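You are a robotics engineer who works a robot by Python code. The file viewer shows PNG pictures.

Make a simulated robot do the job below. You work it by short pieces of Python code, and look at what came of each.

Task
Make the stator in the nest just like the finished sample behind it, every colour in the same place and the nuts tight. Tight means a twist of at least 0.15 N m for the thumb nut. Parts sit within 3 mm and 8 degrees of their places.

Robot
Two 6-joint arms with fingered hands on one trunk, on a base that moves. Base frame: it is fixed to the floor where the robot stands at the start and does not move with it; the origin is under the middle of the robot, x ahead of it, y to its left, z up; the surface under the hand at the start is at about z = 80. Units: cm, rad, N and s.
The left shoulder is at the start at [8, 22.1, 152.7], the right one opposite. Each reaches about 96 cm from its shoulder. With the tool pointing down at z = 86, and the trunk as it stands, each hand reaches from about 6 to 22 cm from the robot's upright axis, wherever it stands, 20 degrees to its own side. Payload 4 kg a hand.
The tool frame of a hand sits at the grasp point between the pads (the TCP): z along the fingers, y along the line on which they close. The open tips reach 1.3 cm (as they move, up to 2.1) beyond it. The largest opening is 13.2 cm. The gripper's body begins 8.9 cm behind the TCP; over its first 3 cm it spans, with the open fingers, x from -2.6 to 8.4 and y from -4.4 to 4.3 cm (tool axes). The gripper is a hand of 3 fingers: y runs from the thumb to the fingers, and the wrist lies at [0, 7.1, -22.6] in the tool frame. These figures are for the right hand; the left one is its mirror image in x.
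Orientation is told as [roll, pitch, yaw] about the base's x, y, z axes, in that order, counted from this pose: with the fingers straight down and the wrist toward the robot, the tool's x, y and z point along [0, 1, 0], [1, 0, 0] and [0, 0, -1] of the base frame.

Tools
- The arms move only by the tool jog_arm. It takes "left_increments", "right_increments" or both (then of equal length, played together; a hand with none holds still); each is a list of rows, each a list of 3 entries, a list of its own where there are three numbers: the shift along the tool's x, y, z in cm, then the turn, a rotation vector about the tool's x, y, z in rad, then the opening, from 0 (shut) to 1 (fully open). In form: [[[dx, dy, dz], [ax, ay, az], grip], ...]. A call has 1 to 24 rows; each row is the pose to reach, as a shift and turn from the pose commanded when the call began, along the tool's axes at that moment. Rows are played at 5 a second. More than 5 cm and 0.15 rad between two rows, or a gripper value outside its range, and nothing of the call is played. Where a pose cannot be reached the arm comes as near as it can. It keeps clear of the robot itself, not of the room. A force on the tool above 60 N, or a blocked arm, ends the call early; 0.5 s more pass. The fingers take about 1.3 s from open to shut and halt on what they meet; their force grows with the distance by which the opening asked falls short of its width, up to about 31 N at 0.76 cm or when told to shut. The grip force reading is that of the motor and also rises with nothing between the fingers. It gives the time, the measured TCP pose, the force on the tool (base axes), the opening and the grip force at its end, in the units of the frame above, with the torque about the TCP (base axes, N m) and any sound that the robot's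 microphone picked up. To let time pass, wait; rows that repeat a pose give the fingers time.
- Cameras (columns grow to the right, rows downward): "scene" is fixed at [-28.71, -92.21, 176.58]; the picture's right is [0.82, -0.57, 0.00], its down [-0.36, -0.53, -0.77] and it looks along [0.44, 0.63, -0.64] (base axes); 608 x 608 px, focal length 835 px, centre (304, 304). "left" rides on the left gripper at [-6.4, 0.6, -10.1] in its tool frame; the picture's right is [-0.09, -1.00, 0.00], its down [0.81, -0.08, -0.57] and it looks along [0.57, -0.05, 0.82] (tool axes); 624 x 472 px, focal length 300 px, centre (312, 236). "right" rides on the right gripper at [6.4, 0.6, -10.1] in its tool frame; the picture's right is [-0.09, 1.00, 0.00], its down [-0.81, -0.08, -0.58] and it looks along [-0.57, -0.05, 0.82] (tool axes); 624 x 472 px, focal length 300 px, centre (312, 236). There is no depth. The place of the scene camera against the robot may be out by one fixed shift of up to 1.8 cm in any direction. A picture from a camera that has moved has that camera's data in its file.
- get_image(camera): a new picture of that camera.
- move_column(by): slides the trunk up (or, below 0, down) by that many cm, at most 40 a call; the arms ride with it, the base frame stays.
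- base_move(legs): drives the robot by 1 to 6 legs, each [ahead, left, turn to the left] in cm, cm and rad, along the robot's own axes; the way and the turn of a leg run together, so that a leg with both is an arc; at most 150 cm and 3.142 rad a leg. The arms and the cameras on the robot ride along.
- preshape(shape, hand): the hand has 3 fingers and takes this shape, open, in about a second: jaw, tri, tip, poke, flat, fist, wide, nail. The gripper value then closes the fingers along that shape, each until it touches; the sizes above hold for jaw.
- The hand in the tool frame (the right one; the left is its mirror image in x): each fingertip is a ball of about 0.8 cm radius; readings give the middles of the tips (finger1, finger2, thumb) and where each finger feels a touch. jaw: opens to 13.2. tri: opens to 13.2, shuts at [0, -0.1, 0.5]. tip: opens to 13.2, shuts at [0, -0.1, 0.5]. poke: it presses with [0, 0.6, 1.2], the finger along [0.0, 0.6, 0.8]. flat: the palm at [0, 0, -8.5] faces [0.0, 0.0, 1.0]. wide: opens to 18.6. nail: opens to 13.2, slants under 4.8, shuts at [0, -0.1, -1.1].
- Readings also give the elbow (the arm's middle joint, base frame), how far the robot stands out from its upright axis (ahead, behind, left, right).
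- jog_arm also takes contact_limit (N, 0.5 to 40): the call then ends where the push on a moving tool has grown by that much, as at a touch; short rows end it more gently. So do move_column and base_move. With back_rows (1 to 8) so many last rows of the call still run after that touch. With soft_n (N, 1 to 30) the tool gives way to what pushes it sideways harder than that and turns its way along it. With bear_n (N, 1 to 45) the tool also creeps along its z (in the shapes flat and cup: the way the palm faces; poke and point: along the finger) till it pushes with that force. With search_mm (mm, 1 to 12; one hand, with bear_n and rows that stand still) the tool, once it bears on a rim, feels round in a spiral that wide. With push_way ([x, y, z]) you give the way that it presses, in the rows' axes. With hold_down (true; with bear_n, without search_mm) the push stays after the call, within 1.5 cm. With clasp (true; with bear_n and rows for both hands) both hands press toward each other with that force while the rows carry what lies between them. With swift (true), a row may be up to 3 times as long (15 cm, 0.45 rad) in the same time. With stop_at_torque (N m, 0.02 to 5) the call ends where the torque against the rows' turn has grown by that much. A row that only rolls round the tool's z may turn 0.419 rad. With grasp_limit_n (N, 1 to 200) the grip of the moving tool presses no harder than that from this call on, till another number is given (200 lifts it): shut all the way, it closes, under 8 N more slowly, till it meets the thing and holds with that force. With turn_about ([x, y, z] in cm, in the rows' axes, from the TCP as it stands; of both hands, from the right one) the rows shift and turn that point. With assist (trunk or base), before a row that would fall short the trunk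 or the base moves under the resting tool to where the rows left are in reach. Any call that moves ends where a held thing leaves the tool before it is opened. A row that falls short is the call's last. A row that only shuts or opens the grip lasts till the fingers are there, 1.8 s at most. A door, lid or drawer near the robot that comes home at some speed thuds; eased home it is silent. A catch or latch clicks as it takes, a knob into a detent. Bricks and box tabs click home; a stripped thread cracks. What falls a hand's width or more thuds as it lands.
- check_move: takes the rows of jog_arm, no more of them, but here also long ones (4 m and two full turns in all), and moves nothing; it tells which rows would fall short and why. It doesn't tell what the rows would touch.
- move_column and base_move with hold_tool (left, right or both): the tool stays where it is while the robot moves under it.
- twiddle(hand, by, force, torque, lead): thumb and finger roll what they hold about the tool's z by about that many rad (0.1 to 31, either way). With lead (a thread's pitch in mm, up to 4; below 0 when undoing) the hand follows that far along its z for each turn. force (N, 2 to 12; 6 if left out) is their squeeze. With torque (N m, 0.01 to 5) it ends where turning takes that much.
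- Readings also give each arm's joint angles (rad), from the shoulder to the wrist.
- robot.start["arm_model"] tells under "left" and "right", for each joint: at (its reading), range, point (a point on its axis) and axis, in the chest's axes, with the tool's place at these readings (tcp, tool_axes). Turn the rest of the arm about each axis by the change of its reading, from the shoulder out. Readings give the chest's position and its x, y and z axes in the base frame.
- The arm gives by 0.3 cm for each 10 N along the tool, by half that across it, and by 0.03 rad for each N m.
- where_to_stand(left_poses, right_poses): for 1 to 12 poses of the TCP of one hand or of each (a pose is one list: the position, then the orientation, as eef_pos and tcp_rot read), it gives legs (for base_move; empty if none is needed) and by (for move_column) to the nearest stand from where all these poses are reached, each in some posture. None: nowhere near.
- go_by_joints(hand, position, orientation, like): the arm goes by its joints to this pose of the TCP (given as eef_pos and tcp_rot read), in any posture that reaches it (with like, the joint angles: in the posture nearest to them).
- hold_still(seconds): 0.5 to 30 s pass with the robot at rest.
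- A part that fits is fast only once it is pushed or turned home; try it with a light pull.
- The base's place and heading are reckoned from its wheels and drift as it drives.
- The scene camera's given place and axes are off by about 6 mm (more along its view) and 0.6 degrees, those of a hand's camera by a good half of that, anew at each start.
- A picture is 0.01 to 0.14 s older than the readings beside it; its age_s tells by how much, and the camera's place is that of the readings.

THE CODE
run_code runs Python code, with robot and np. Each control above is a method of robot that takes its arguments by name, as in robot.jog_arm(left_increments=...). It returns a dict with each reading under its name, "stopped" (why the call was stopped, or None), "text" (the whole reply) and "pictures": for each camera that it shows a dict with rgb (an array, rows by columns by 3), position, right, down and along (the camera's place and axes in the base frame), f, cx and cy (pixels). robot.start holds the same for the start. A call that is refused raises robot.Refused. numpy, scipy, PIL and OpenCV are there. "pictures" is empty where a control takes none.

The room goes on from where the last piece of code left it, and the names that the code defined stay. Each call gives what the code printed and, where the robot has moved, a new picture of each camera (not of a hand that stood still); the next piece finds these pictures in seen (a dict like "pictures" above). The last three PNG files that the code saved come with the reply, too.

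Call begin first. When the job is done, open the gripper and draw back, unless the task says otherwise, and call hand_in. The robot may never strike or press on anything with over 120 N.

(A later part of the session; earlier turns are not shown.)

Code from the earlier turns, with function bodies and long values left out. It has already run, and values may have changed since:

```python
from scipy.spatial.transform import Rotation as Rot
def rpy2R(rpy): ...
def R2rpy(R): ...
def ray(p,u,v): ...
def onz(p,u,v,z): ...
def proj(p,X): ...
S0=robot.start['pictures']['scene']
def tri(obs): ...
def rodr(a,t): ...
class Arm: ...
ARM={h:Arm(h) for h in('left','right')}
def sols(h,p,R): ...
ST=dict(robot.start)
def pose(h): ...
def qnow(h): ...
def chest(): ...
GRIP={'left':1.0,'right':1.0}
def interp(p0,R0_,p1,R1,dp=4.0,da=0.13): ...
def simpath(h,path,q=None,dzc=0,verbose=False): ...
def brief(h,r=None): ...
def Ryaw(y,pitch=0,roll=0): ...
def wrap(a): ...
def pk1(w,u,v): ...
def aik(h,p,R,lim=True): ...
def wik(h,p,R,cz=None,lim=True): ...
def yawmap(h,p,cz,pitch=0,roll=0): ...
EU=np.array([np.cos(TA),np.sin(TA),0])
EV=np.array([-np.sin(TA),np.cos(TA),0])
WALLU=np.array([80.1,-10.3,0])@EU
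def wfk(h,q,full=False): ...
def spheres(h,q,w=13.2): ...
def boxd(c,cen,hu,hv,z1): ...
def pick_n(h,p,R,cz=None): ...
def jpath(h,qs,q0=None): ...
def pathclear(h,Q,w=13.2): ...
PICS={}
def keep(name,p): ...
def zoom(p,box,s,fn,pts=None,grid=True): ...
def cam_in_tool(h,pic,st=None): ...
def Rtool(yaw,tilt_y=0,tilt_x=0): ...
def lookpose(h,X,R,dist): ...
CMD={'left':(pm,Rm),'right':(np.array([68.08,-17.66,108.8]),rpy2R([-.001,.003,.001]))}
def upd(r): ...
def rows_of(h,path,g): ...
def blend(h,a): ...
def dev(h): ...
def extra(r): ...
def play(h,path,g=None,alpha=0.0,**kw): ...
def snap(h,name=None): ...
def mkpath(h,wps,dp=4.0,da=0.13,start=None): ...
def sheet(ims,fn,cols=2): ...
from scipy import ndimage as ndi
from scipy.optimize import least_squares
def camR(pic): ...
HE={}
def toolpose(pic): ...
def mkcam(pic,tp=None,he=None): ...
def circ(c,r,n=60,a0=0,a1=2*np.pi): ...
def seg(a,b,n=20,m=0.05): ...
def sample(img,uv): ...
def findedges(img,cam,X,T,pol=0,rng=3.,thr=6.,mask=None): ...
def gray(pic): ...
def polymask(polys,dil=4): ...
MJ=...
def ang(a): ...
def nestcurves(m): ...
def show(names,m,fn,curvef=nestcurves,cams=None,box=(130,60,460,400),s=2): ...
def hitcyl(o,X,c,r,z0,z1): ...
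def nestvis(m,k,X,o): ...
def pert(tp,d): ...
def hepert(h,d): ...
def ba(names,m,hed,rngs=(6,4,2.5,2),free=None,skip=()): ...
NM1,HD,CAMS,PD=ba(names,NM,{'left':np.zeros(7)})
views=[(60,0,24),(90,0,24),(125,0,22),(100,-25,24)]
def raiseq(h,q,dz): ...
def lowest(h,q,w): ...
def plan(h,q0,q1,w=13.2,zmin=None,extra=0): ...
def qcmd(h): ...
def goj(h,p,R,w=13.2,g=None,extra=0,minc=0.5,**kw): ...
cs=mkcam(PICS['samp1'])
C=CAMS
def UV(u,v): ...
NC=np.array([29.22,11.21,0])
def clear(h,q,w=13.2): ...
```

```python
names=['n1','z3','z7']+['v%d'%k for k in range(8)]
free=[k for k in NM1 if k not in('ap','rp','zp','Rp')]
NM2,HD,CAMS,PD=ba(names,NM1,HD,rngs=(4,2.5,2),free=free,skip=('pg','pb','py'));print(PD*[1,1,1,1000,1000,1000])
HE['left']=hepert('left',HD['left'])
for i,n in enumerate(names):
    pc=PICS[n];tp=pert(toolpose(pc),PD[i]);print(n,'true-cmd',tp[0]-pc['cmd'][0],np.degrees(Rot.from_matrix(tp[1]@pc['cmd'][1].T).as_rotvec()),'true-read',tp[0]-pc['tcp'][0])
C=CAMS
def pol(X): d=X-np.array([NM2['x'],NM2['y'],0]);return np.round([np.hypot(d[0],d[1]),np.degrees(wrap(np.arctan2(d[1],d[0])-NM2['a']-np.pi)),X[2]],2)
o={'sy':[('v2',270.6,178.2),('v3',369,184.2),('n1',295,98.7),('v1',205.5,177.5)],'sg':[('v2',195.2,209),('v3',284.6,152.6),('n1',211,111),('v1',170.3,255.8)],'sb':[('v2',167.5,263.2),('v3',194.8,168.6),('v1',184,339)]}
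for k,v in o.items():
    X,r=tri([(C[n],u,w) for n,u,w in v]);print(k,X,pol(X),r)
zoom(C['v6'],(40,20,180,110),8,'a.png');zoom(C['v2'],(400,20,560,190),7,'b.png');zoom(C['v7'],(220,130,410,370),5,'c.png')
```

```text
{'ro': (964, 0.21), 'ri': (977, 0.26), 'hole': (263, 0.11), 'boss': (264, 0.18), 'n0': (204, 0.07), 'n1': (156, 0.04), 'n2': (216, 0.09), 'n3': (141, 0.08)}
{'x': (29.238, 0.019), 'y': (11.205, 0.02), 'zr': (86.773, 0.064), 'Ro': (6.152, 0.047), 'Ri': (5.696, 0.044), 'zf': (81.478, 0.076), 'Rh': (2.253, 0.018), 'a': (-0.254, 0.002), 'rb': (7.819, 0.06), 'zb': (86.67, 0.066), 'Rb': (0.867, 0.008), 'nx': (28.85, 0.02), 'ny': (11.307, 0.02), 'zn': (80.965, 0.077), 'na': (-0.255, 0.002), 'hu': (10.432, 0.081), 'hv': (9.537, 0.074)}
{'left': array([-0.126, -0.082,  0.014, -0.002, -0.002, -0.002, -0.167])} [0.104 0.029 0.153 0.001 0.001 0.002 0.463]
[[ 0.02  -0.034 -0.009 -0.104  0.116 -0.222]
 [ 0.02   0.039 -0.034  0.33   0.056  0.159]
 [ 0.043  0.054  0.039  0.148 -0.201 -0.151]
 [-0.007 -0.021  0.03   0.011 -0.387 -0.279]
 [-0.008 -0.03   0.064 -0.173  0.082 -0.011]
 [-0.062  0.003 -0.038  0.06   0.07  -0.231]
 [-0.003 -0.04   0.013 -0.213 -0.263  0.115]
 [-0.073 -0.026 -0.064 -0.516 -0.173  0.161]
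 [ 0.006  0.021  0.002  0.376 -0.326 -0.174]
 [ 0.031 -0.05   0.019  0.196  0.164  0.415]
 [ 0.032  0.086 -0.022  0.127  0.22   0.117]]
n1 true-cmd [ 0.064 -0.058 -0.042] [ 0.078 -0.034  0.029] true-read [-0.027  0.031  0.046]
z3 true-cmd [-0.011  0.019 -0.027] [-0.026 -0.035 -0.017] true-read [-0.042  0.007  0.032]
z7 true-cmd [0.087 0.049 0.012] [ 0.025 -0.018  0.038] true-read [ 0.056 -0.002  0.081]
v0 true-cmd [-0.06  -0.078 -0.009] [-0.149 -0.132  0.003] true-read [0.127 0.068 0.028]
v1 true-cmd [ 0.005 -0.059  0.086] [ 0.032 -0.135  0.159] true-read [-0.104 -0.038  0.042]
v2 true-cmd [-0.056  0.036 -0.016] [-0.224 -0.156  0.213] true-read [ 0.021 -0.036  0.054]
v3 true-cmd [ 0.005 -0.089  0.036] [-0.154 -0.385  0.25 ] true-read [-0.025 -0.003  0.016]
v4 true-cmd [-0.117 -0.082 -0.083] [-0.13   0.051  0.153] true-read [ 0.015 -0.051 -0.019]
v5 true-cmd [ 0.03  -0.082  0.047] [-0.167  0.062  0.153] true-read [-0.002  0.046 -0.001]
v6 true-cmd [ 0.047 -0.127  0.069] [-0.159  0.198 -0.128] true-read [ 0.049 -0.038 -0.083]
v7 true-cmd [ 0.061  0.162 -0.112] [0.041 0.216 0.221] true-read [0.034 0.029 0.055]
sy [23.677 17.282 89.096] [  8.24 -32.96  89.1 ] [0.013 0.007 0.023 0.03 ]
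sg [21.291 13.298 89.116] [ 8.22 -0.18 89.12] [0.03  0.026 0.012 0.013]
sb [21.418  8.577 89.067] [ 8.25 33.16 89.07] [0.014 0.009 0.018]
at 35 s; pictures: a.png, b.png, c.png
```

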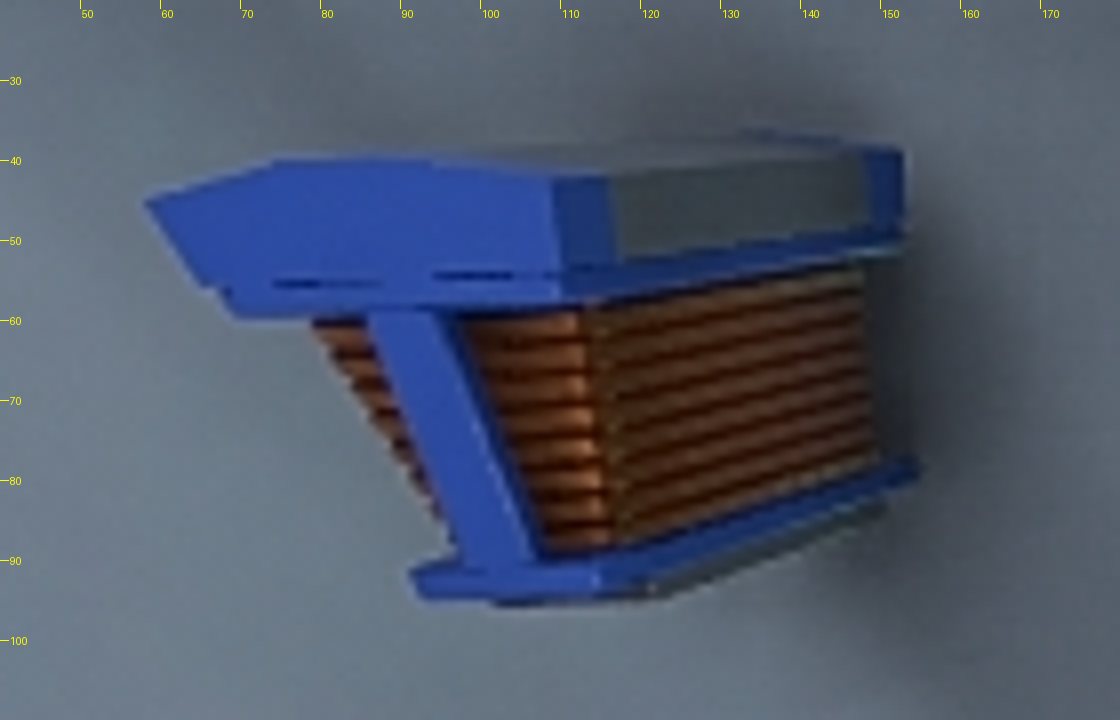

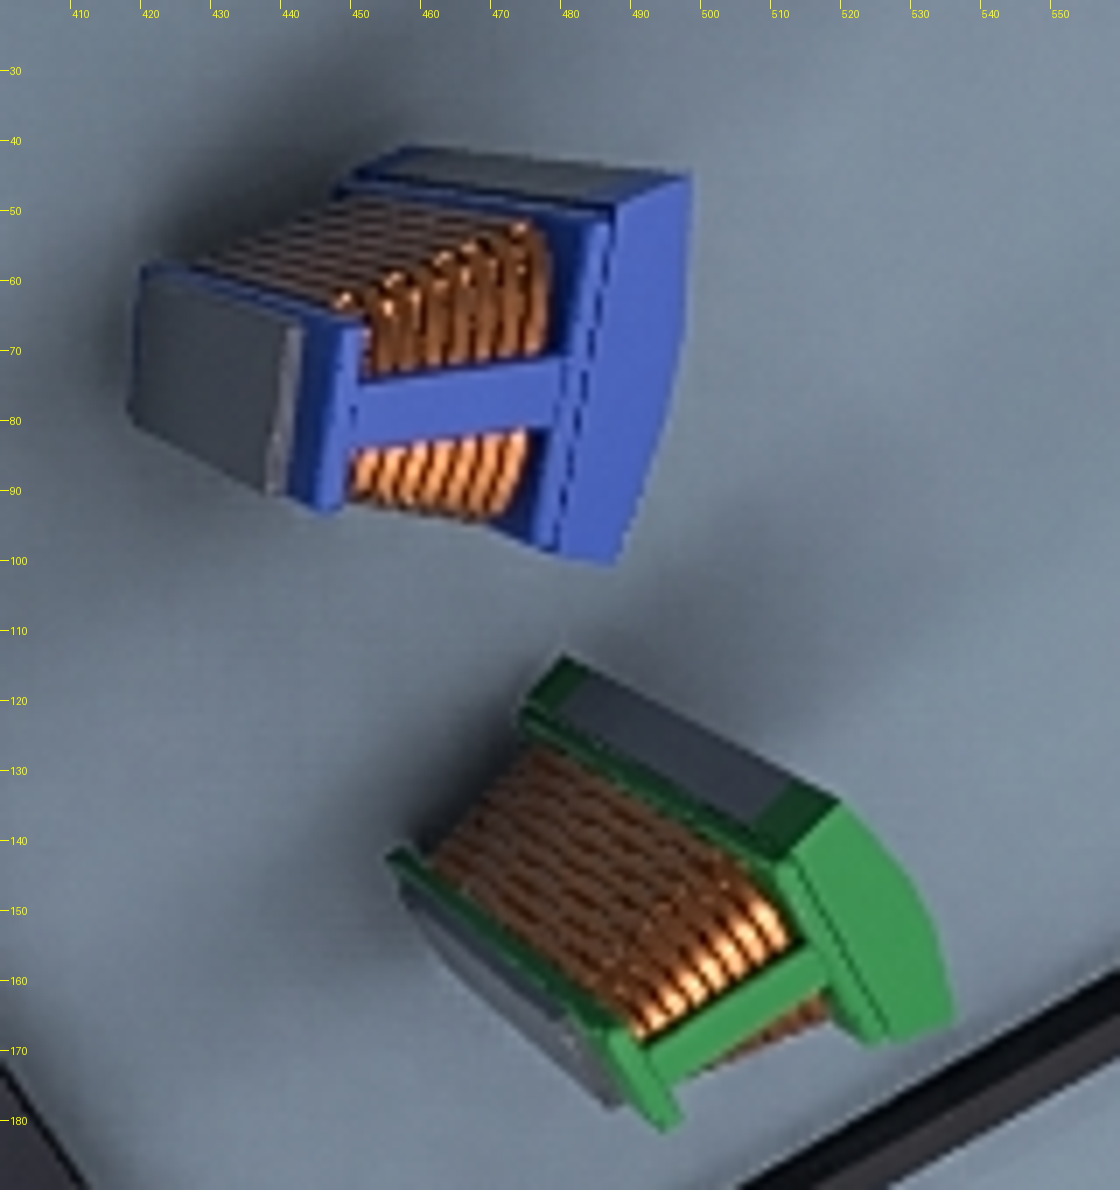

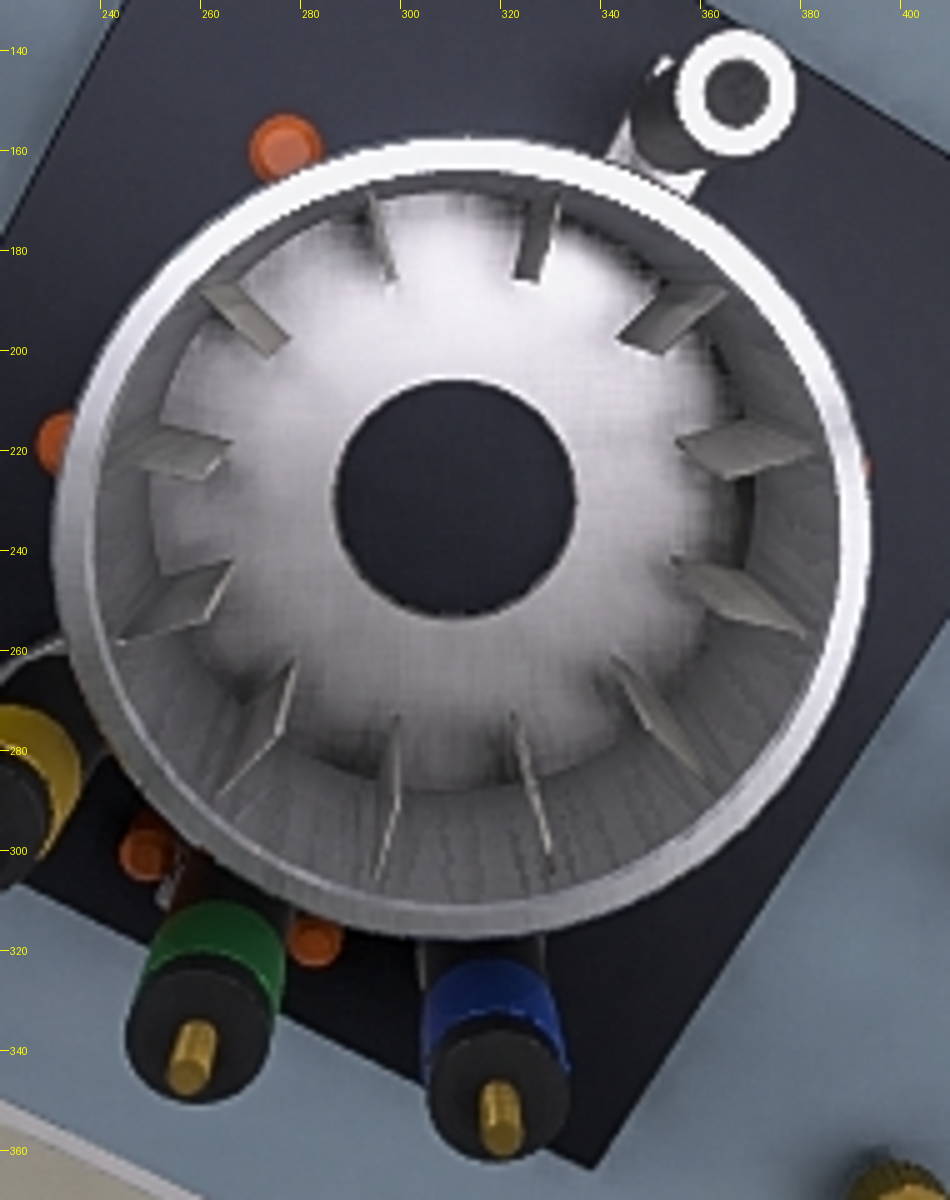

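```python
c=C['v1']
for uv in[(364,252.5),(355.3,227.5),(359.5,278.5),(264.5,235.5),(260.3,262.5),(334.2,209.7)]: print('fin foot',pol(onz(c,*uv,81.48)))
def onplane(c,u,v,P,n):
    o,d=ray(c,u,v);return o+d*((P-o)@n)/(d@n)
HC=np.array([NM2['x'],NM2['y'],0]);HA=NM2['a']+np.pi
def rad(phi): return ang(HA+np.radians(phi))
for n,ph,uvs in[('v1',195,[(378.5,262.5),(399,260.5)]),('v3',105,[(228.3,254.3),(210.7,256.5),(239.5,221)]),('v3',255,[(336,262),(353,267),(334,229)]),('v2',105,[])]:
    for uv in uvs: print(n,ph,pol(onplane(C[n],*uv,HC,rad(ph+90))))
print('floor edge',[pol(onz(C['v1'],*uv,81.48)) for uv in[(315,187.7),(310,325),(379,243)]],pol(onz(C['n1'],283,308,81.48)),pol(onz(C['n1'],283,169.7,81.48)))
# blue tooth b2: top corners in v6 and v2
P={'backA':[('v6',58,45.2),('v2',487.8,100.5)],'backB':[('v6',109,42.3),('v2',498.7,44.5)],'inA':[('v6',93,95),('v2',446.3,93.5)],'inB':[('v6',114.7,94),('v2',449,65)]}
for k,v in P.items(): print(k,*tri([(C[n],u,w) for n,u,w in v]))
P={'backA':[('v6',58,45.2),('v2',498.7,44.5)],'backB':[('v6',109,42.3),('v2',487.8,100.5)],'inA':[('v6',93,95),('v2',449,65)],'inB':[('v6',114.7,94),('v2',446.3,93.5)],'botB':[('v6',153,38.5),('n1',434,142)]}
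for k,v in P.items(): print(k,*tri([(C[n],u,w) for n,u,w in v]))
```

```text
fin foot [   4.2  -164.79   81.48]
fin foot [   4.23 -134.93   81.48]
fin foot [  4.22 165.25  81.48]
fin foot [  4.27 -15.91  81.48]
fin foot [ 4.24 14.16 81.48]
fin foot [   4.25 -104.3    81.48]
v1 195 [   4.16 -165.     86.06]
v1 195 [   5.53 -165.     86.1 ]
v3 105 [  4.2  105.    86.05]
v3 105 [  5.59 105.    86.03]
v3 105 [  4.31 105.    81.4 ]
v3 255 [   4.18 -105.     86.02]
v3 255 [   5.59 -105.     86.03]
v3 255 [   4.28 -105.     81.48]
floor edge [array([  5.63, -82.25,  81.48]), array([ 5.6 , 97.24, 81.48]), array([   5.54, -158.06,   81.48])] [  5.56 153.16  81.48] [  5.67 -25.62  81.48]
backA [30.843 26.959 87.332] [0.6 0.6]
backB [30.756 28.551 82.771] [0.78 0.78]
inA [29.175 25.783 86.319] [0.3 0.3]
inB [28.874 26.406 84.075] [0.378 0.378]
backA [29.882 28.685 85.234] [0.003 0.003]
backB [31.716 26.721 85.218] [0.006 0.006]
inA [28.566 26.584 85.163] [0.03 0.03]
inB [29.492 25.588 85.316] [0.007 0.007]
botB [31.389 27.06  79.044] [0.038 0.038]
at 35 s; pictures: none, as the robot has not moved
```

```python
def grip(h,g,n=1,**kw):
    return play(h,[CMD[h]]*n,g,**kw)
goj('left',np.array([33,16,97.]),Rtool(100,0))
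ims=[]
for sh in('tri','tip','nail'):
    r=upd(robot.preshape(shape=sh,hand='left'));print(sh,extra(r),ST['left_grip_width'],ST['left_fingertips'])
    for g in(0.4,0.2,0.05):
        grip('left',g);print('  ',g,ST['left_grip_width'],ST['left_fingertips'],ST['t'])
        if g<0.3: ims.append(snap('left','%s_%g'%(sh,g))['rgb'])
sheet(ims,'a.png')
```

```text
tri [] 13.18 [[-1.16, 7.4, 0.53], [1.26, 7.42, 0.58], [-0.06, -7.44, 0.39]]
   0.4 4.53 [[-1.22, 3.01, 0.34], [1.27, 2.98, 0.38], [-0.02, -2.9, 0.28]] 39.6
   0.2 2.48 [[-1.25, 2.15, 0.45], [1.15, 2.05, 0.5], [-0.01, -2.23, 0.41]] 41.2
   0.05 0.55 [[-1.18, 0.95, 0.47], [1.22, 1.01, 0.54], [0.02, -1.25, 0.35]] 42.6
tip [] 13.11 [[-1.23, 7.22, 0.56], [1.21, 7.17, 0.6], [0.05, -7.27, 0.5]]
   0.4 5.25 [[-1.18, 3.47, 0.39], [1.23, 3.38, 0.54], [0.01, -3.48, 0.44]] 45.6
   0.2 2.35 [[-1.25, 1.82, 0.33], [1.19, 1.86, 0.39], [0.01, -1.71, 0.2]] 46.7
   0.05 0.56 [[-1.14, 0.89, 0.41], [1.22, 0.84, 0.44], [0.04, -0.93, 0.26]] 48.1
nail [] 13.19 [[-1.17, 7.2, 0.56], [1.17, 7.21, 0.6], [0.02, -7.47, 0.51]]
   0.4 5.28 [[-1.26, 3.09, -0.85], [1.25, 3.1, -0.75], [-0.03, -3.1, -0.91]] 51.1
   0.2 2.56 [[-1.25, 2.11, -1.06], [1.22, 2.11, -1.13], [-0.02, -2.21, -1.19]] 52.5
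   0.05 0.65 [[-1.23, 1.13, -1.14], [1.23, 1.09, -1.02], [-0.07, -1.26, -1.17]] 54.0
at 54 s; pictures: scene, left, a.png
```

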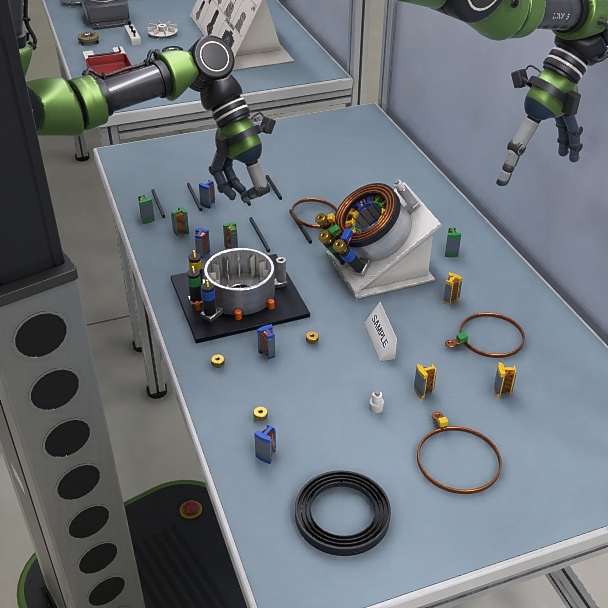

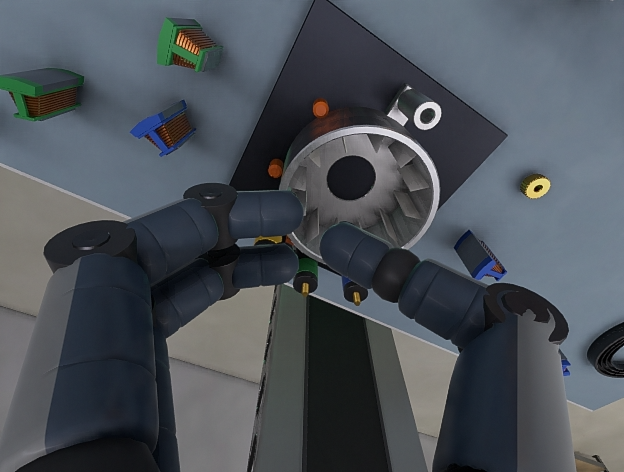

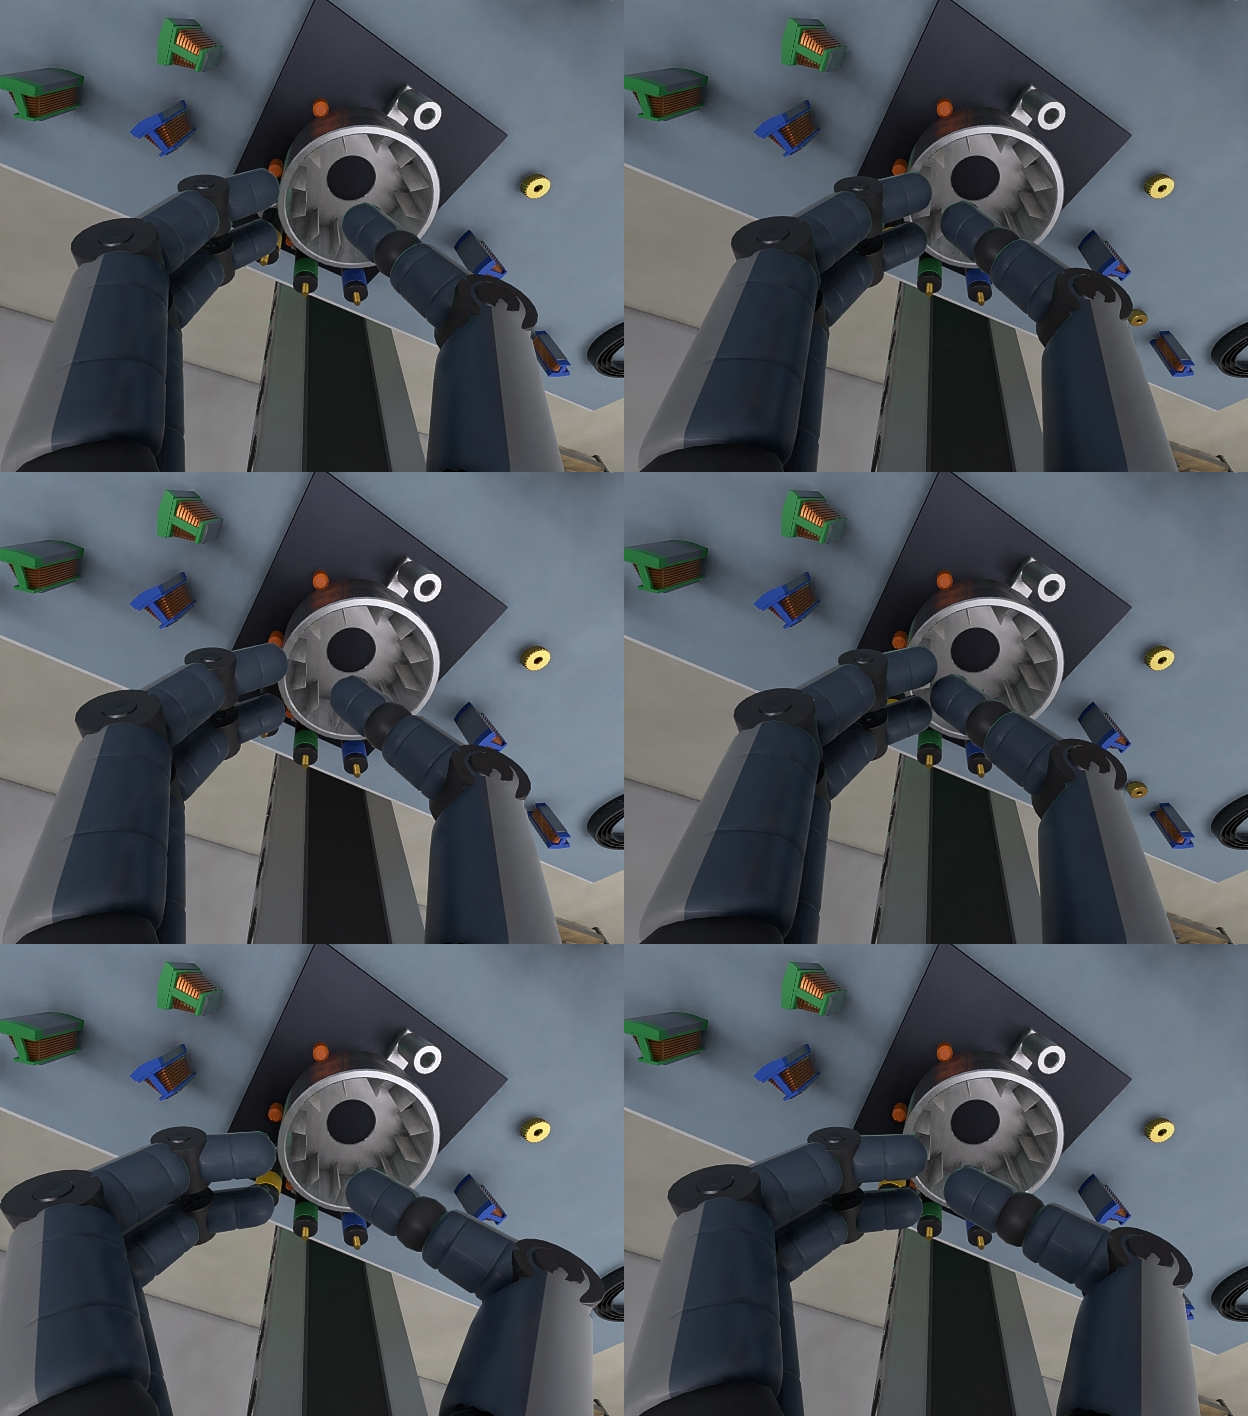

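```python
r=upd(robot.preshape(shape='jaw',hand='left'));GRIP['left']=1.0
ims=[]
for g in(0.35,0.2):
    grip('left',g);print('  ',g,ST['left_grip_width'],ST['left_fingertips'],ST['t']);ims.append(snap('left','jaw_%g'%g)['rgb'])
sc=snap('scene');zoom(sc,(170,80,310,220),5,'b.png')
grip('left',1.0)
for k,(X,yaw,ty,dist) in enumerate([((32,27,85),110,-28,18),((31,36,85),100,-28,21)]):
    p,R=lookpose('left',X,Rtool(yaw,ty),dist);goj('left',p,R);ims.append(snap('left','s%d'%k)['rgb'])
sheet(ims,'a.png')
```

```text
0.35 4.52 [[-1.17, 2.94, 0.57], [1.15, 3.02, 0.48], [-0.07, -3.15, 0.4]] 56.9
   0.2 2.69 [[-1.3, 2.06, 0.51], [1.27, 2.03, 0.48], [-0.03, -2.12, 0.43]] 58.1
  >> ["left hand out of reach, approached as far as the arm can: row 5 (row 5: the arm would meet the robot's body; short by 1.5 cm and 0.052 rad)"]
  stop/dev: None [ 1.766 -5.439  4.123 -5.663  9.825 -6.523]
  >> ["left hand out of reach, approached as far as the arm can: row 1 (row 1: the arm would meet the robot's body; short by 4.0 cm and 0.052 rad)"]
  stop/dev: None [  2.367 -14.447   1.138  -4.734  10.347   3.392]
at 61 s; pictures: scene, left, b.png, a.png
```

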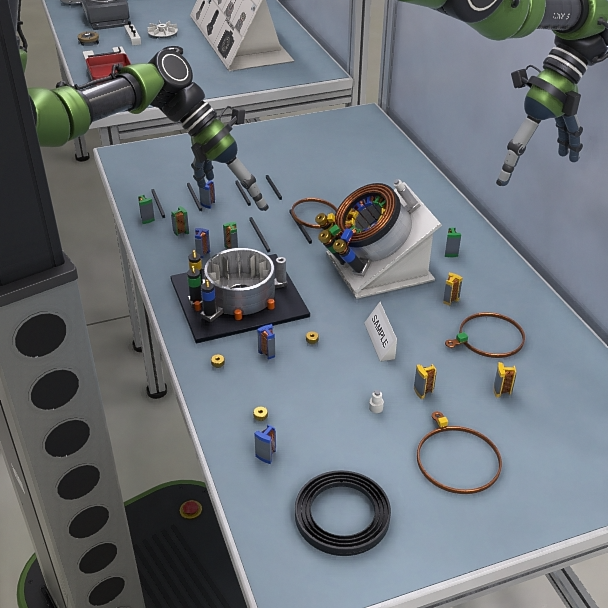

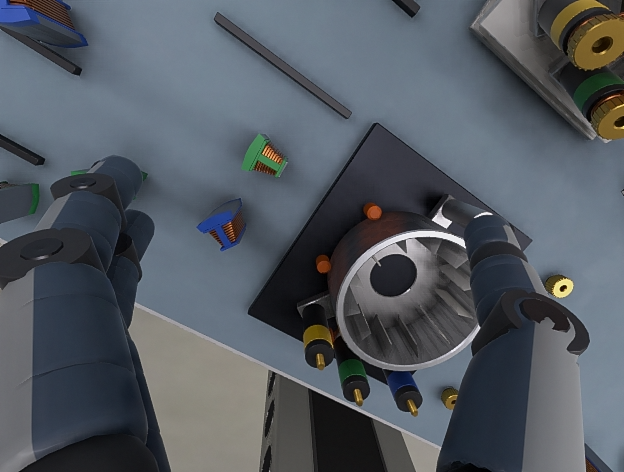

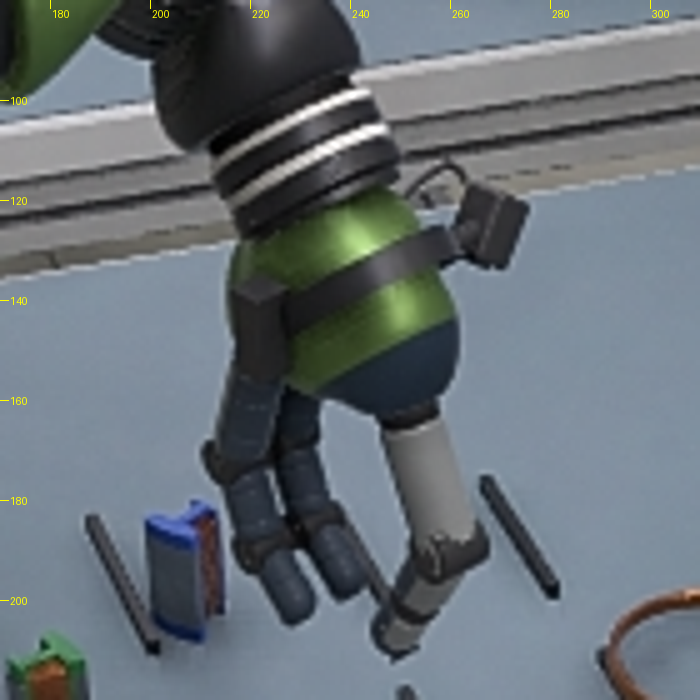

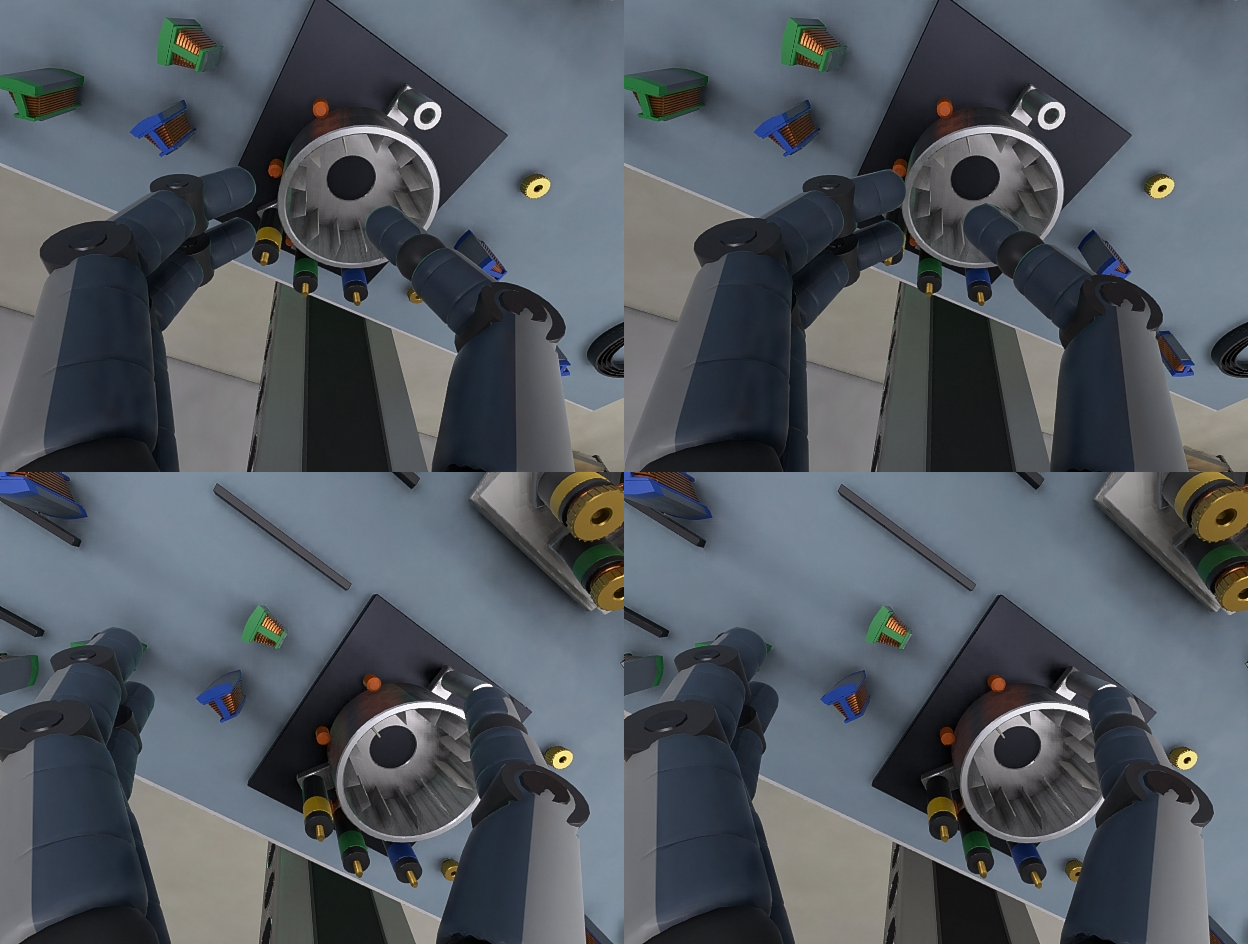

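```python
print(ST['left_elbow'],qnow('left'),ST['stands out'])
print(wfk('left',qnow('left'),True)[2])
def chk(h,p,R):
    q1=pick_n(h,p,R)
    if q1 is None: return 'no ik'
    path,Q=jpath(h,[q1],qcmd(h))
    if len(path)>24: path=[path[i] for i in np.linspace(0,len(path)-1,24).astype(int)]
    r=robot.check_move(**{h+'_increments':rows_of(h,path,GRIP[h])})
    return r['text'].split('\n')[0][:260],wfk(h,q1,True)[2][2]
for p,y in[((29,16,92.5),105),((27,14,92.5),135),((25,12,92.5),165),((30,27,85),45),((30,36,85),100),((26,43,85),100),((30,36,85),160)]:
    print(p,y,chk('left',np.array(p,float),Rtool(y)))
```

```text
[-5.58, 17.35, 123.41] [ 0.339 -0.487  1.958  0.792 -1.344  1.232] [80.8, 29.0, 35.2, 29.7]
[[  7.675  22.141 168.66 ]
 [  7.691  22.14  158.3  ]
 [ -5.648  17.418 123.361]
 [  4.279  20.914 118.508]
 [ 26.102  28.613 116.217]
 [ 28.751  24.392 111.304]]
(29, 16, 92.5) 105 ('every row is in reach', array([ -6.235,  21.643, 123.275]))
(27, 14, 92.5) 135 ('every row is in reach', array([-10.094,  26.077, 125.298]))
(25, 12, 92.5) 165 ('left hand would fall short: row 16, 17, 18, 19, 20, 21, 22, 23, 24 (row 16: joint 6 at its end (1 is at the shoulder); short by 0.8 cm and 2.077 rad; another posture of the arm reaches the last pose; with assist the robot looks for a place from which the rows ', array([ -7.358,  34.209, 125.914]))
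(30, 27, 85) 45 ('every row is in reach', array([  5.095,  21.18 , 120.707]))
(30, 36, 85) 100 ("left hand would fall short: row 1, 2, 3, 4, 5 (row 1: the arm would meet the robot's body; short by 3.9 cm and 0.07 rad; another posture of the arm reaches the last pose; with assist the robot looks for a place from which the rows are in reach)", array([  6.165,  20.569, 120.669]))
(26, 43, 85) 100 ("left hand would fall short: row 1, 2, 3, 4, 5, 6, 7 (row 1: the arm would meet the robot's body; short by 3.9 cm and 0.052 rad; another posture of the arm reaches the last pose; with assist the robot looks for a place from which the rows are in reach)", array([  8.154,  22.801, 120.614]))
(30, 36, 85) 160 ("left hand would fall short: row 1, 2, 3, 4, 5, 6, 7, 8 (row 1: the arm would meet the robot's body; short by 2.3 cm and 0.122 rad; another posture of the arm reaches the last pose; with assist the robot looks for a place from which the rows are in reach)", array([  1.626,  15.745, 121.65 ]))
at 61 s; pictures: scene
```

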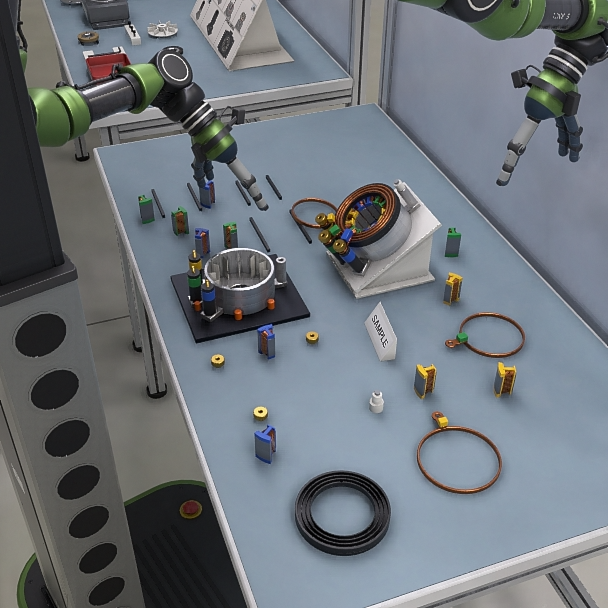

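```python
c=C['v2']
P={'backB':(498.9,44.4),'m1':(497.7,68.6),'backA':(487.7,100.7),'yokeA':(479.6,99.3),'flA':(476.4,97.9),'ribA':(479.6,81),'ribA2':(449.3,83.9),'inA1':(447.9,93.3),'inA0':(444.6,93.1),'inB0':(449.3,66),'inB1':(451.9,66),'ribB2':(451.4,74.4),'ribB':(480.9,70.9),'flB':(484.6,51.7),'yokeB':(488.1,49)}
W={k:onz(c,*v,85.22) for k,v in P.items()}
o=(W['backA']+W['backB'])/2;ey=W['backA']-W['backB'];ey/=np.linalg.norm(ey);ex=np.cross(ey,[0,0,1])
print(o,ex,np.degrees(np.arctan2(ex[1],ex[0])))
for k,v in W.items(): print(k,round((v-o)@ex,2),round((v-o)@ey,2))
for k,uv,off in[('backB bot',(457.5,40.6),None),('cap',(491,44),None)]:
    print(k,onplane(c,*uv,W['backB'],ex),onplane(c,*uv,W['backB'],ey),W['backB'])
c=C['v6']
for uv in[(153,38.5),(148,39),(116.3,42)]: print(onplane(c,*uv,W['backA'],ey),W['backA'])
c=C['v2']
print('shoe top edge',[(onz(c,*uv,84.72)-o)@np.array([ex,ey]).T for uv in[(441,66.7),(437.7,90.3),(443.3,67),(440.3,91)]])
g={'backA':[('v2',519.7,134.3)],'b':[('v2',480.6,113.2)]}
X=onz(c,519.7,134.3,85.22);print(X,[onz(c,480.6,113.2,z) for z in(80.0,80.2,80.4)])
```

```text
[30.808 27.709 85.22 ] [-0.736 -0.677  0.   ] -137.36403752985555
backB 0.0 -1.35
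m1 -0.19 -0.23
backA 0.0 1.35
yokeA 0.47 1.22
flA 0.66 1.12
ribA 0.65 0.27
ribA2 2.26 0.21
inA1 2.28 0.69
inA0 2.46 0.65
inB0 2.38 -0.66
inB1 2.25 -0.65
ribB2 2.22 -0.25
ribB 0.68 -0.23
flB 0.66 -1.11
yokeB 0.51 -1.21
backB bot [29.916 28.677 79.839] [29.784 28.599 80.22 ] [29.895 28.701 85.22 ]
cap [29.908 28.687 84.393] [29.827 28.639 84.58 ] [29.895 28.701 85.22 ]
[31.716 26.712 80.022] [31.721 26.717 85.22 ]
[31.713 26.709 80.755] [31.721 26.717 85.22 ]
[31.706 26.702 84.532] [31.721 26.717 85.22 ]
shoe top edge [array([ 2.638, -0.612]), array([2.679, 0.567]), array([ 2.512, -0.582]), array([2.527, 0.622])]
[34.875 26.682 85.22 ] [array([34.901, 26.708, 80.   ]), array([34.789, 26.683, 80.2  ]), array([34.676, 26.659, 80.4  ])]
at 61 s; pictures: none, as the robot has not moved
```

```python
SM=dict(xa=1.35,xc=1.183,wb=1.35,xy=0.70,wy=1.21,xf=0.53,wf=1.12,wr=0.24,x1=-1.08,x0=-1.24,wi=0.66,xs=-1.40,ws=0.6,H=5.2,cap=0.7)
def segedges(s):
    H=s['H'];E=[]
    def add(a,b,n,norms,tag): 
        X,T=seg(a,b,n,0.12);E.append((X,T,np.array(norms,float),tag))
    up=(0,0,1);dn=(0,0,-1)
    for g in(1,-1):
        side=(-0.259,0.966*g,0);bk=(0.985,0.17*g,0);wm=s['wb']/3
        add((s['xc'],g*s['wb'],H),(s['xa']-.02,g*wm,H),6,[up],'top')
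        add((s['xc'],g*s['wb'],H),(s['xy'],g*s['wy'],H),4,[up],'top')
        add((s['xf'],g*s['wf'],H),(s['xf'],g*s['wr'],H),6,[up],'top')
        add((s['xf'],g*s['wr'],H),(s['x1'],g*s['wr'],H),8,[up],'top')
        add((s['x1'],g*s['wr'],H),(s['x1'],g*s['wi'],H),3,[up],'top')
        add((s['xc'],g*s['wb'],0),(s['xc'],g*s['wb'],H),14,[side,bk],'vert')
        add((s['xc'],g*s['wb'],0),(s['xy'],g*s['wy'],0),4,[side],'bot')
        add((s['xc'],g*s['wb'],0),(s['xa']-.02,g*wm,0),5,[bk],'bot')
        add((s['x1'],g*s['wi'],0),(s['x1'],g*s['wi'],H),12,[(0,g,0)],'vert')
        for z in(s['cap'],H-s['cap']): add((s['xc'],g*s['wb'],z),(s['xy'],g*s['wy'],z),3,[side],'cap')
        add((s['xs'],g*s['ws'],s['cap']),(s['xs'],g*s['ws'],H-s['cap']),10,[(-1,0,0),(0,g,0)],'shoe')
    add((s['xa']-.02,-wm,H),(s['xa']-.02,wm,H),5,[up],'top')
    add((s['xa']-.02,-wm,0),(s['xa']-.02,wm,0),4,[(1,0,0)],'bot')
    add((s['x0'],-s['wi'],H),(s['x0'],s['wi'],H),8,[up],'top')
    return E
def Rz(a): return rodr(np.array([0,0,1.]),a)
def segworld(s,p,R):
    E=segedges(s)
    return np.vstack([e[0] for e in E])@R.T+p,np.vstack([e[1] for e in E])@R.T
def segvis(s,p,R,o,tags=None):
    ol=R.T@(o-p);v=[]
    for X,T,N,tag in segedges(s):
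        d=ol-X;d/=np.linalg.norm(d,axis=1)[:,None]
        ok=(d@N.T).max(1)>0.12
        if tag=='vert' and len(N)==1: ok&=(d@np.array([-0.5,0.866*N[0][1],0]))>0.1
        if tag=='shoe': ok&=(d@np.array([-0.7,0.7*N[1][1],0]))>0.0
        if tags is not None and tag not in tags: ok[:]=False
        v.append(ok)
    return np.concatenate(v)
def findedges3(rgb,cam,X,T,rng=3.,thr=5.,mask=None):
    uv=proj(cam,X);t=proj(cam,X+0.01*T)-uv;tl=np.linalg.norm(t,axis=1);t/=tl[:,None]+1e-12
    n=np.c_[t[:,1],-t[:,0]];s=np.arange(-rng-1,rng+1.01,0.25);G=0
    for ch in range(3):
        im=rgb[...,ch].astype(np.float32);prof=0
        for k in(-.8,0,.8): prof=prof+sample(im,uv[:,None]+n[:,None]*s[None,:,None]+k*t[:,None])/3
        G=G+(ndi.gaussian_filter1d(prof,2.0,axis=1,order=1)*4)**2
    g=np.sqrt(G/3)[:,4:-4];ss=s[4:-4]
    lm=np.zeros_like(g,bool);lm[:,1:-1]=(g[:,1:-1]>=g[:,2:])&(g[:,1:-1]>=g[:,:-2])
    sc=np.where(lm,np.minimum(g,25)*np.exp(-0.5*(ss/(0.6*rng))**2),0)
    j=np.argmax(sc,1);i=np.arange(len(j));j2=np.clip(j,1,len(ss)-2)
    a,b,c=g[i,j2-1],g[i,j2],g[i,j2+1];den=a-2*b+c
    off=np.clip(0.5*(a-c)/np.where(den<-1e-9,den,-1e9),-1,1);d=ss[j2]+off*0.25
    H,W=rgb.shape[:2]
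    ok=(sc[i,j]>0)&(b>thr)&(uv[:,0]>3)&(uv[:,0]<W-3)&(uv[:,1]>3)&(uv[:,1]<H-3)
    if mask is not None: ok&=sample(mask,uv)<0.1
    return uv+n*d[:,None],n,ok
def rob(d,s=0.5): return np.sign(d)*np.sqrt(np.log1p((d/s)**2))
def fitsegs(items,s,freeshape=(),rngs=(3,2,1.5)):
    """items: list of (xyyaw, [cams])"""
    ks=list(freeshape);x=np.r_[[s[k] for k in ks],np.concatenate([it[0] for it in items]),80.02];nk=len(ks)
    def un(x):
        ss=dict(s);ss.update(zip(ks,x[:nk]));return ss,[(np.r_[x[nk+3*i:nk+3*i+2],x[-1]],Rz(x[nk+3*i+2])) for i in range(len(items))]
    for rng in rngs:
        ss,ps=un(x);E=[]
        for (p,R),it in zip(ps,items):
            X,T=segworld(ss,p,R);e=[]
            for cam in it[1]:
                u,n,ok=findedges3(cam['rgb'],cam,X,T,rng,4,cam.get('mask',MJ[cam['h']]));ok&=segvis(ss,p,R,cam['position']);e.append((cam,u[ok],n[ok],ok))
            E.append(e)
        def res(x,raw=False):
            ss,ps=un(x);r=[]
            for (p,R),e in zip(ps,E):
                X,T=segworld(ss,p,R)
                for cam,u,n,ok in e: r.append(((proj(cam,X[ok])-u)*n).sum(1))
            r=np.concatenate(r)
            return r if raw else np.r_[rob(r),(x[:nk]-[s[k] for k in ks])/0.03,(x[-1]-80.02)/0.03]
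        x=least_squares(res,x,x_scale='jac',max_nfev=20).x
    r=res(x,True)
    return un(x)[0],x[nk:-1].reshape(-1,3),x[-1],(len(r),np.median(np.abs(r)))
def segshow(cam,s,p,R,sc=6,half=None):
    X,T=segworld(s,p,R);v=segvis(s,p,R,cam['position']);uv=proj(cam,X[v]);c=(uv.min(0)+uv.max(0))/2;hf=half or (uv.max(0)-uv.min(0)).max()/2+10
    sc=300/hf
    im=zoom(cam,(c[0]-hf,c[1]-hf,c[0]+hf,c[1]+hf),sc,None)
    from PIL import ImageDraw
    d=ImageDraw.Draw(im);x0,y0=int(c[0]-hf),int(c[1]-hf)
    for u,w in uv: d.ellipse([(u-x0)*sc-1.3,(w-y0)*sc-1.3,(u-x0)*sc+1.3,(w-y0)*sc+1.3],fill=(255,0,255))
    return im
b2=np.r_[(o-1.183*ang(np.radians(42.6)))[:2],np.radians(42.6)]
c=C['v2'];A,B=onz(c,519.7,134.3,85.22),onz(c,536.6,165,85.22);I=onz(c,491,174.5,85.22);d=(A+B)/2-I;yw=np.arctan2(d[1],d[0])
g3=np.r_[((A+B)/2-1.183*ang(yw))[:2],yw];print(b2,g3)
items=[(b2,[C[n] for n in('v2','v6','n1','v0','v1','z7')]),(g3,[C[n] for n in('v2','v5','n1','v1','v7','z7')])]
SM2,ps,zt,q=fitsegs(items,SM,[k for k in SM]);print({k:round(float(v),3) for k,v in SM2.items()},ps,zt,q)
sheet([segshow(C[n],SM2,np.r_[ps[i][:2],zt],Rz(ps[i][2])) for i,n in[(0,'v2'),(0,'v6'),(1,'v2'),(1,'v1')]],'a.png')
```

```text
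[29.937 26.908  0.744] [35.942 25.277  1.366]
{'xa': 1.357, 'xc': 1.167, 'wb': 1.334, 'xy': 0.7, 'wy': 1.209, 'xf': 0.483, 'wf': 1.12, 'wr': 0.243, 'x1': -1.049, 'x0': -1.249, 'wi': 0.631, 'xs': -1.366, 'ws': 0.663, 'H': 5.201, 'cap': 0.683} [[29.947 26.896  0.745]
 [35.941 25.28   1.367]] 80.05989511307702 (1318, np.float64(0.17004359809754832))
at 61 s; pictures: a.png
```

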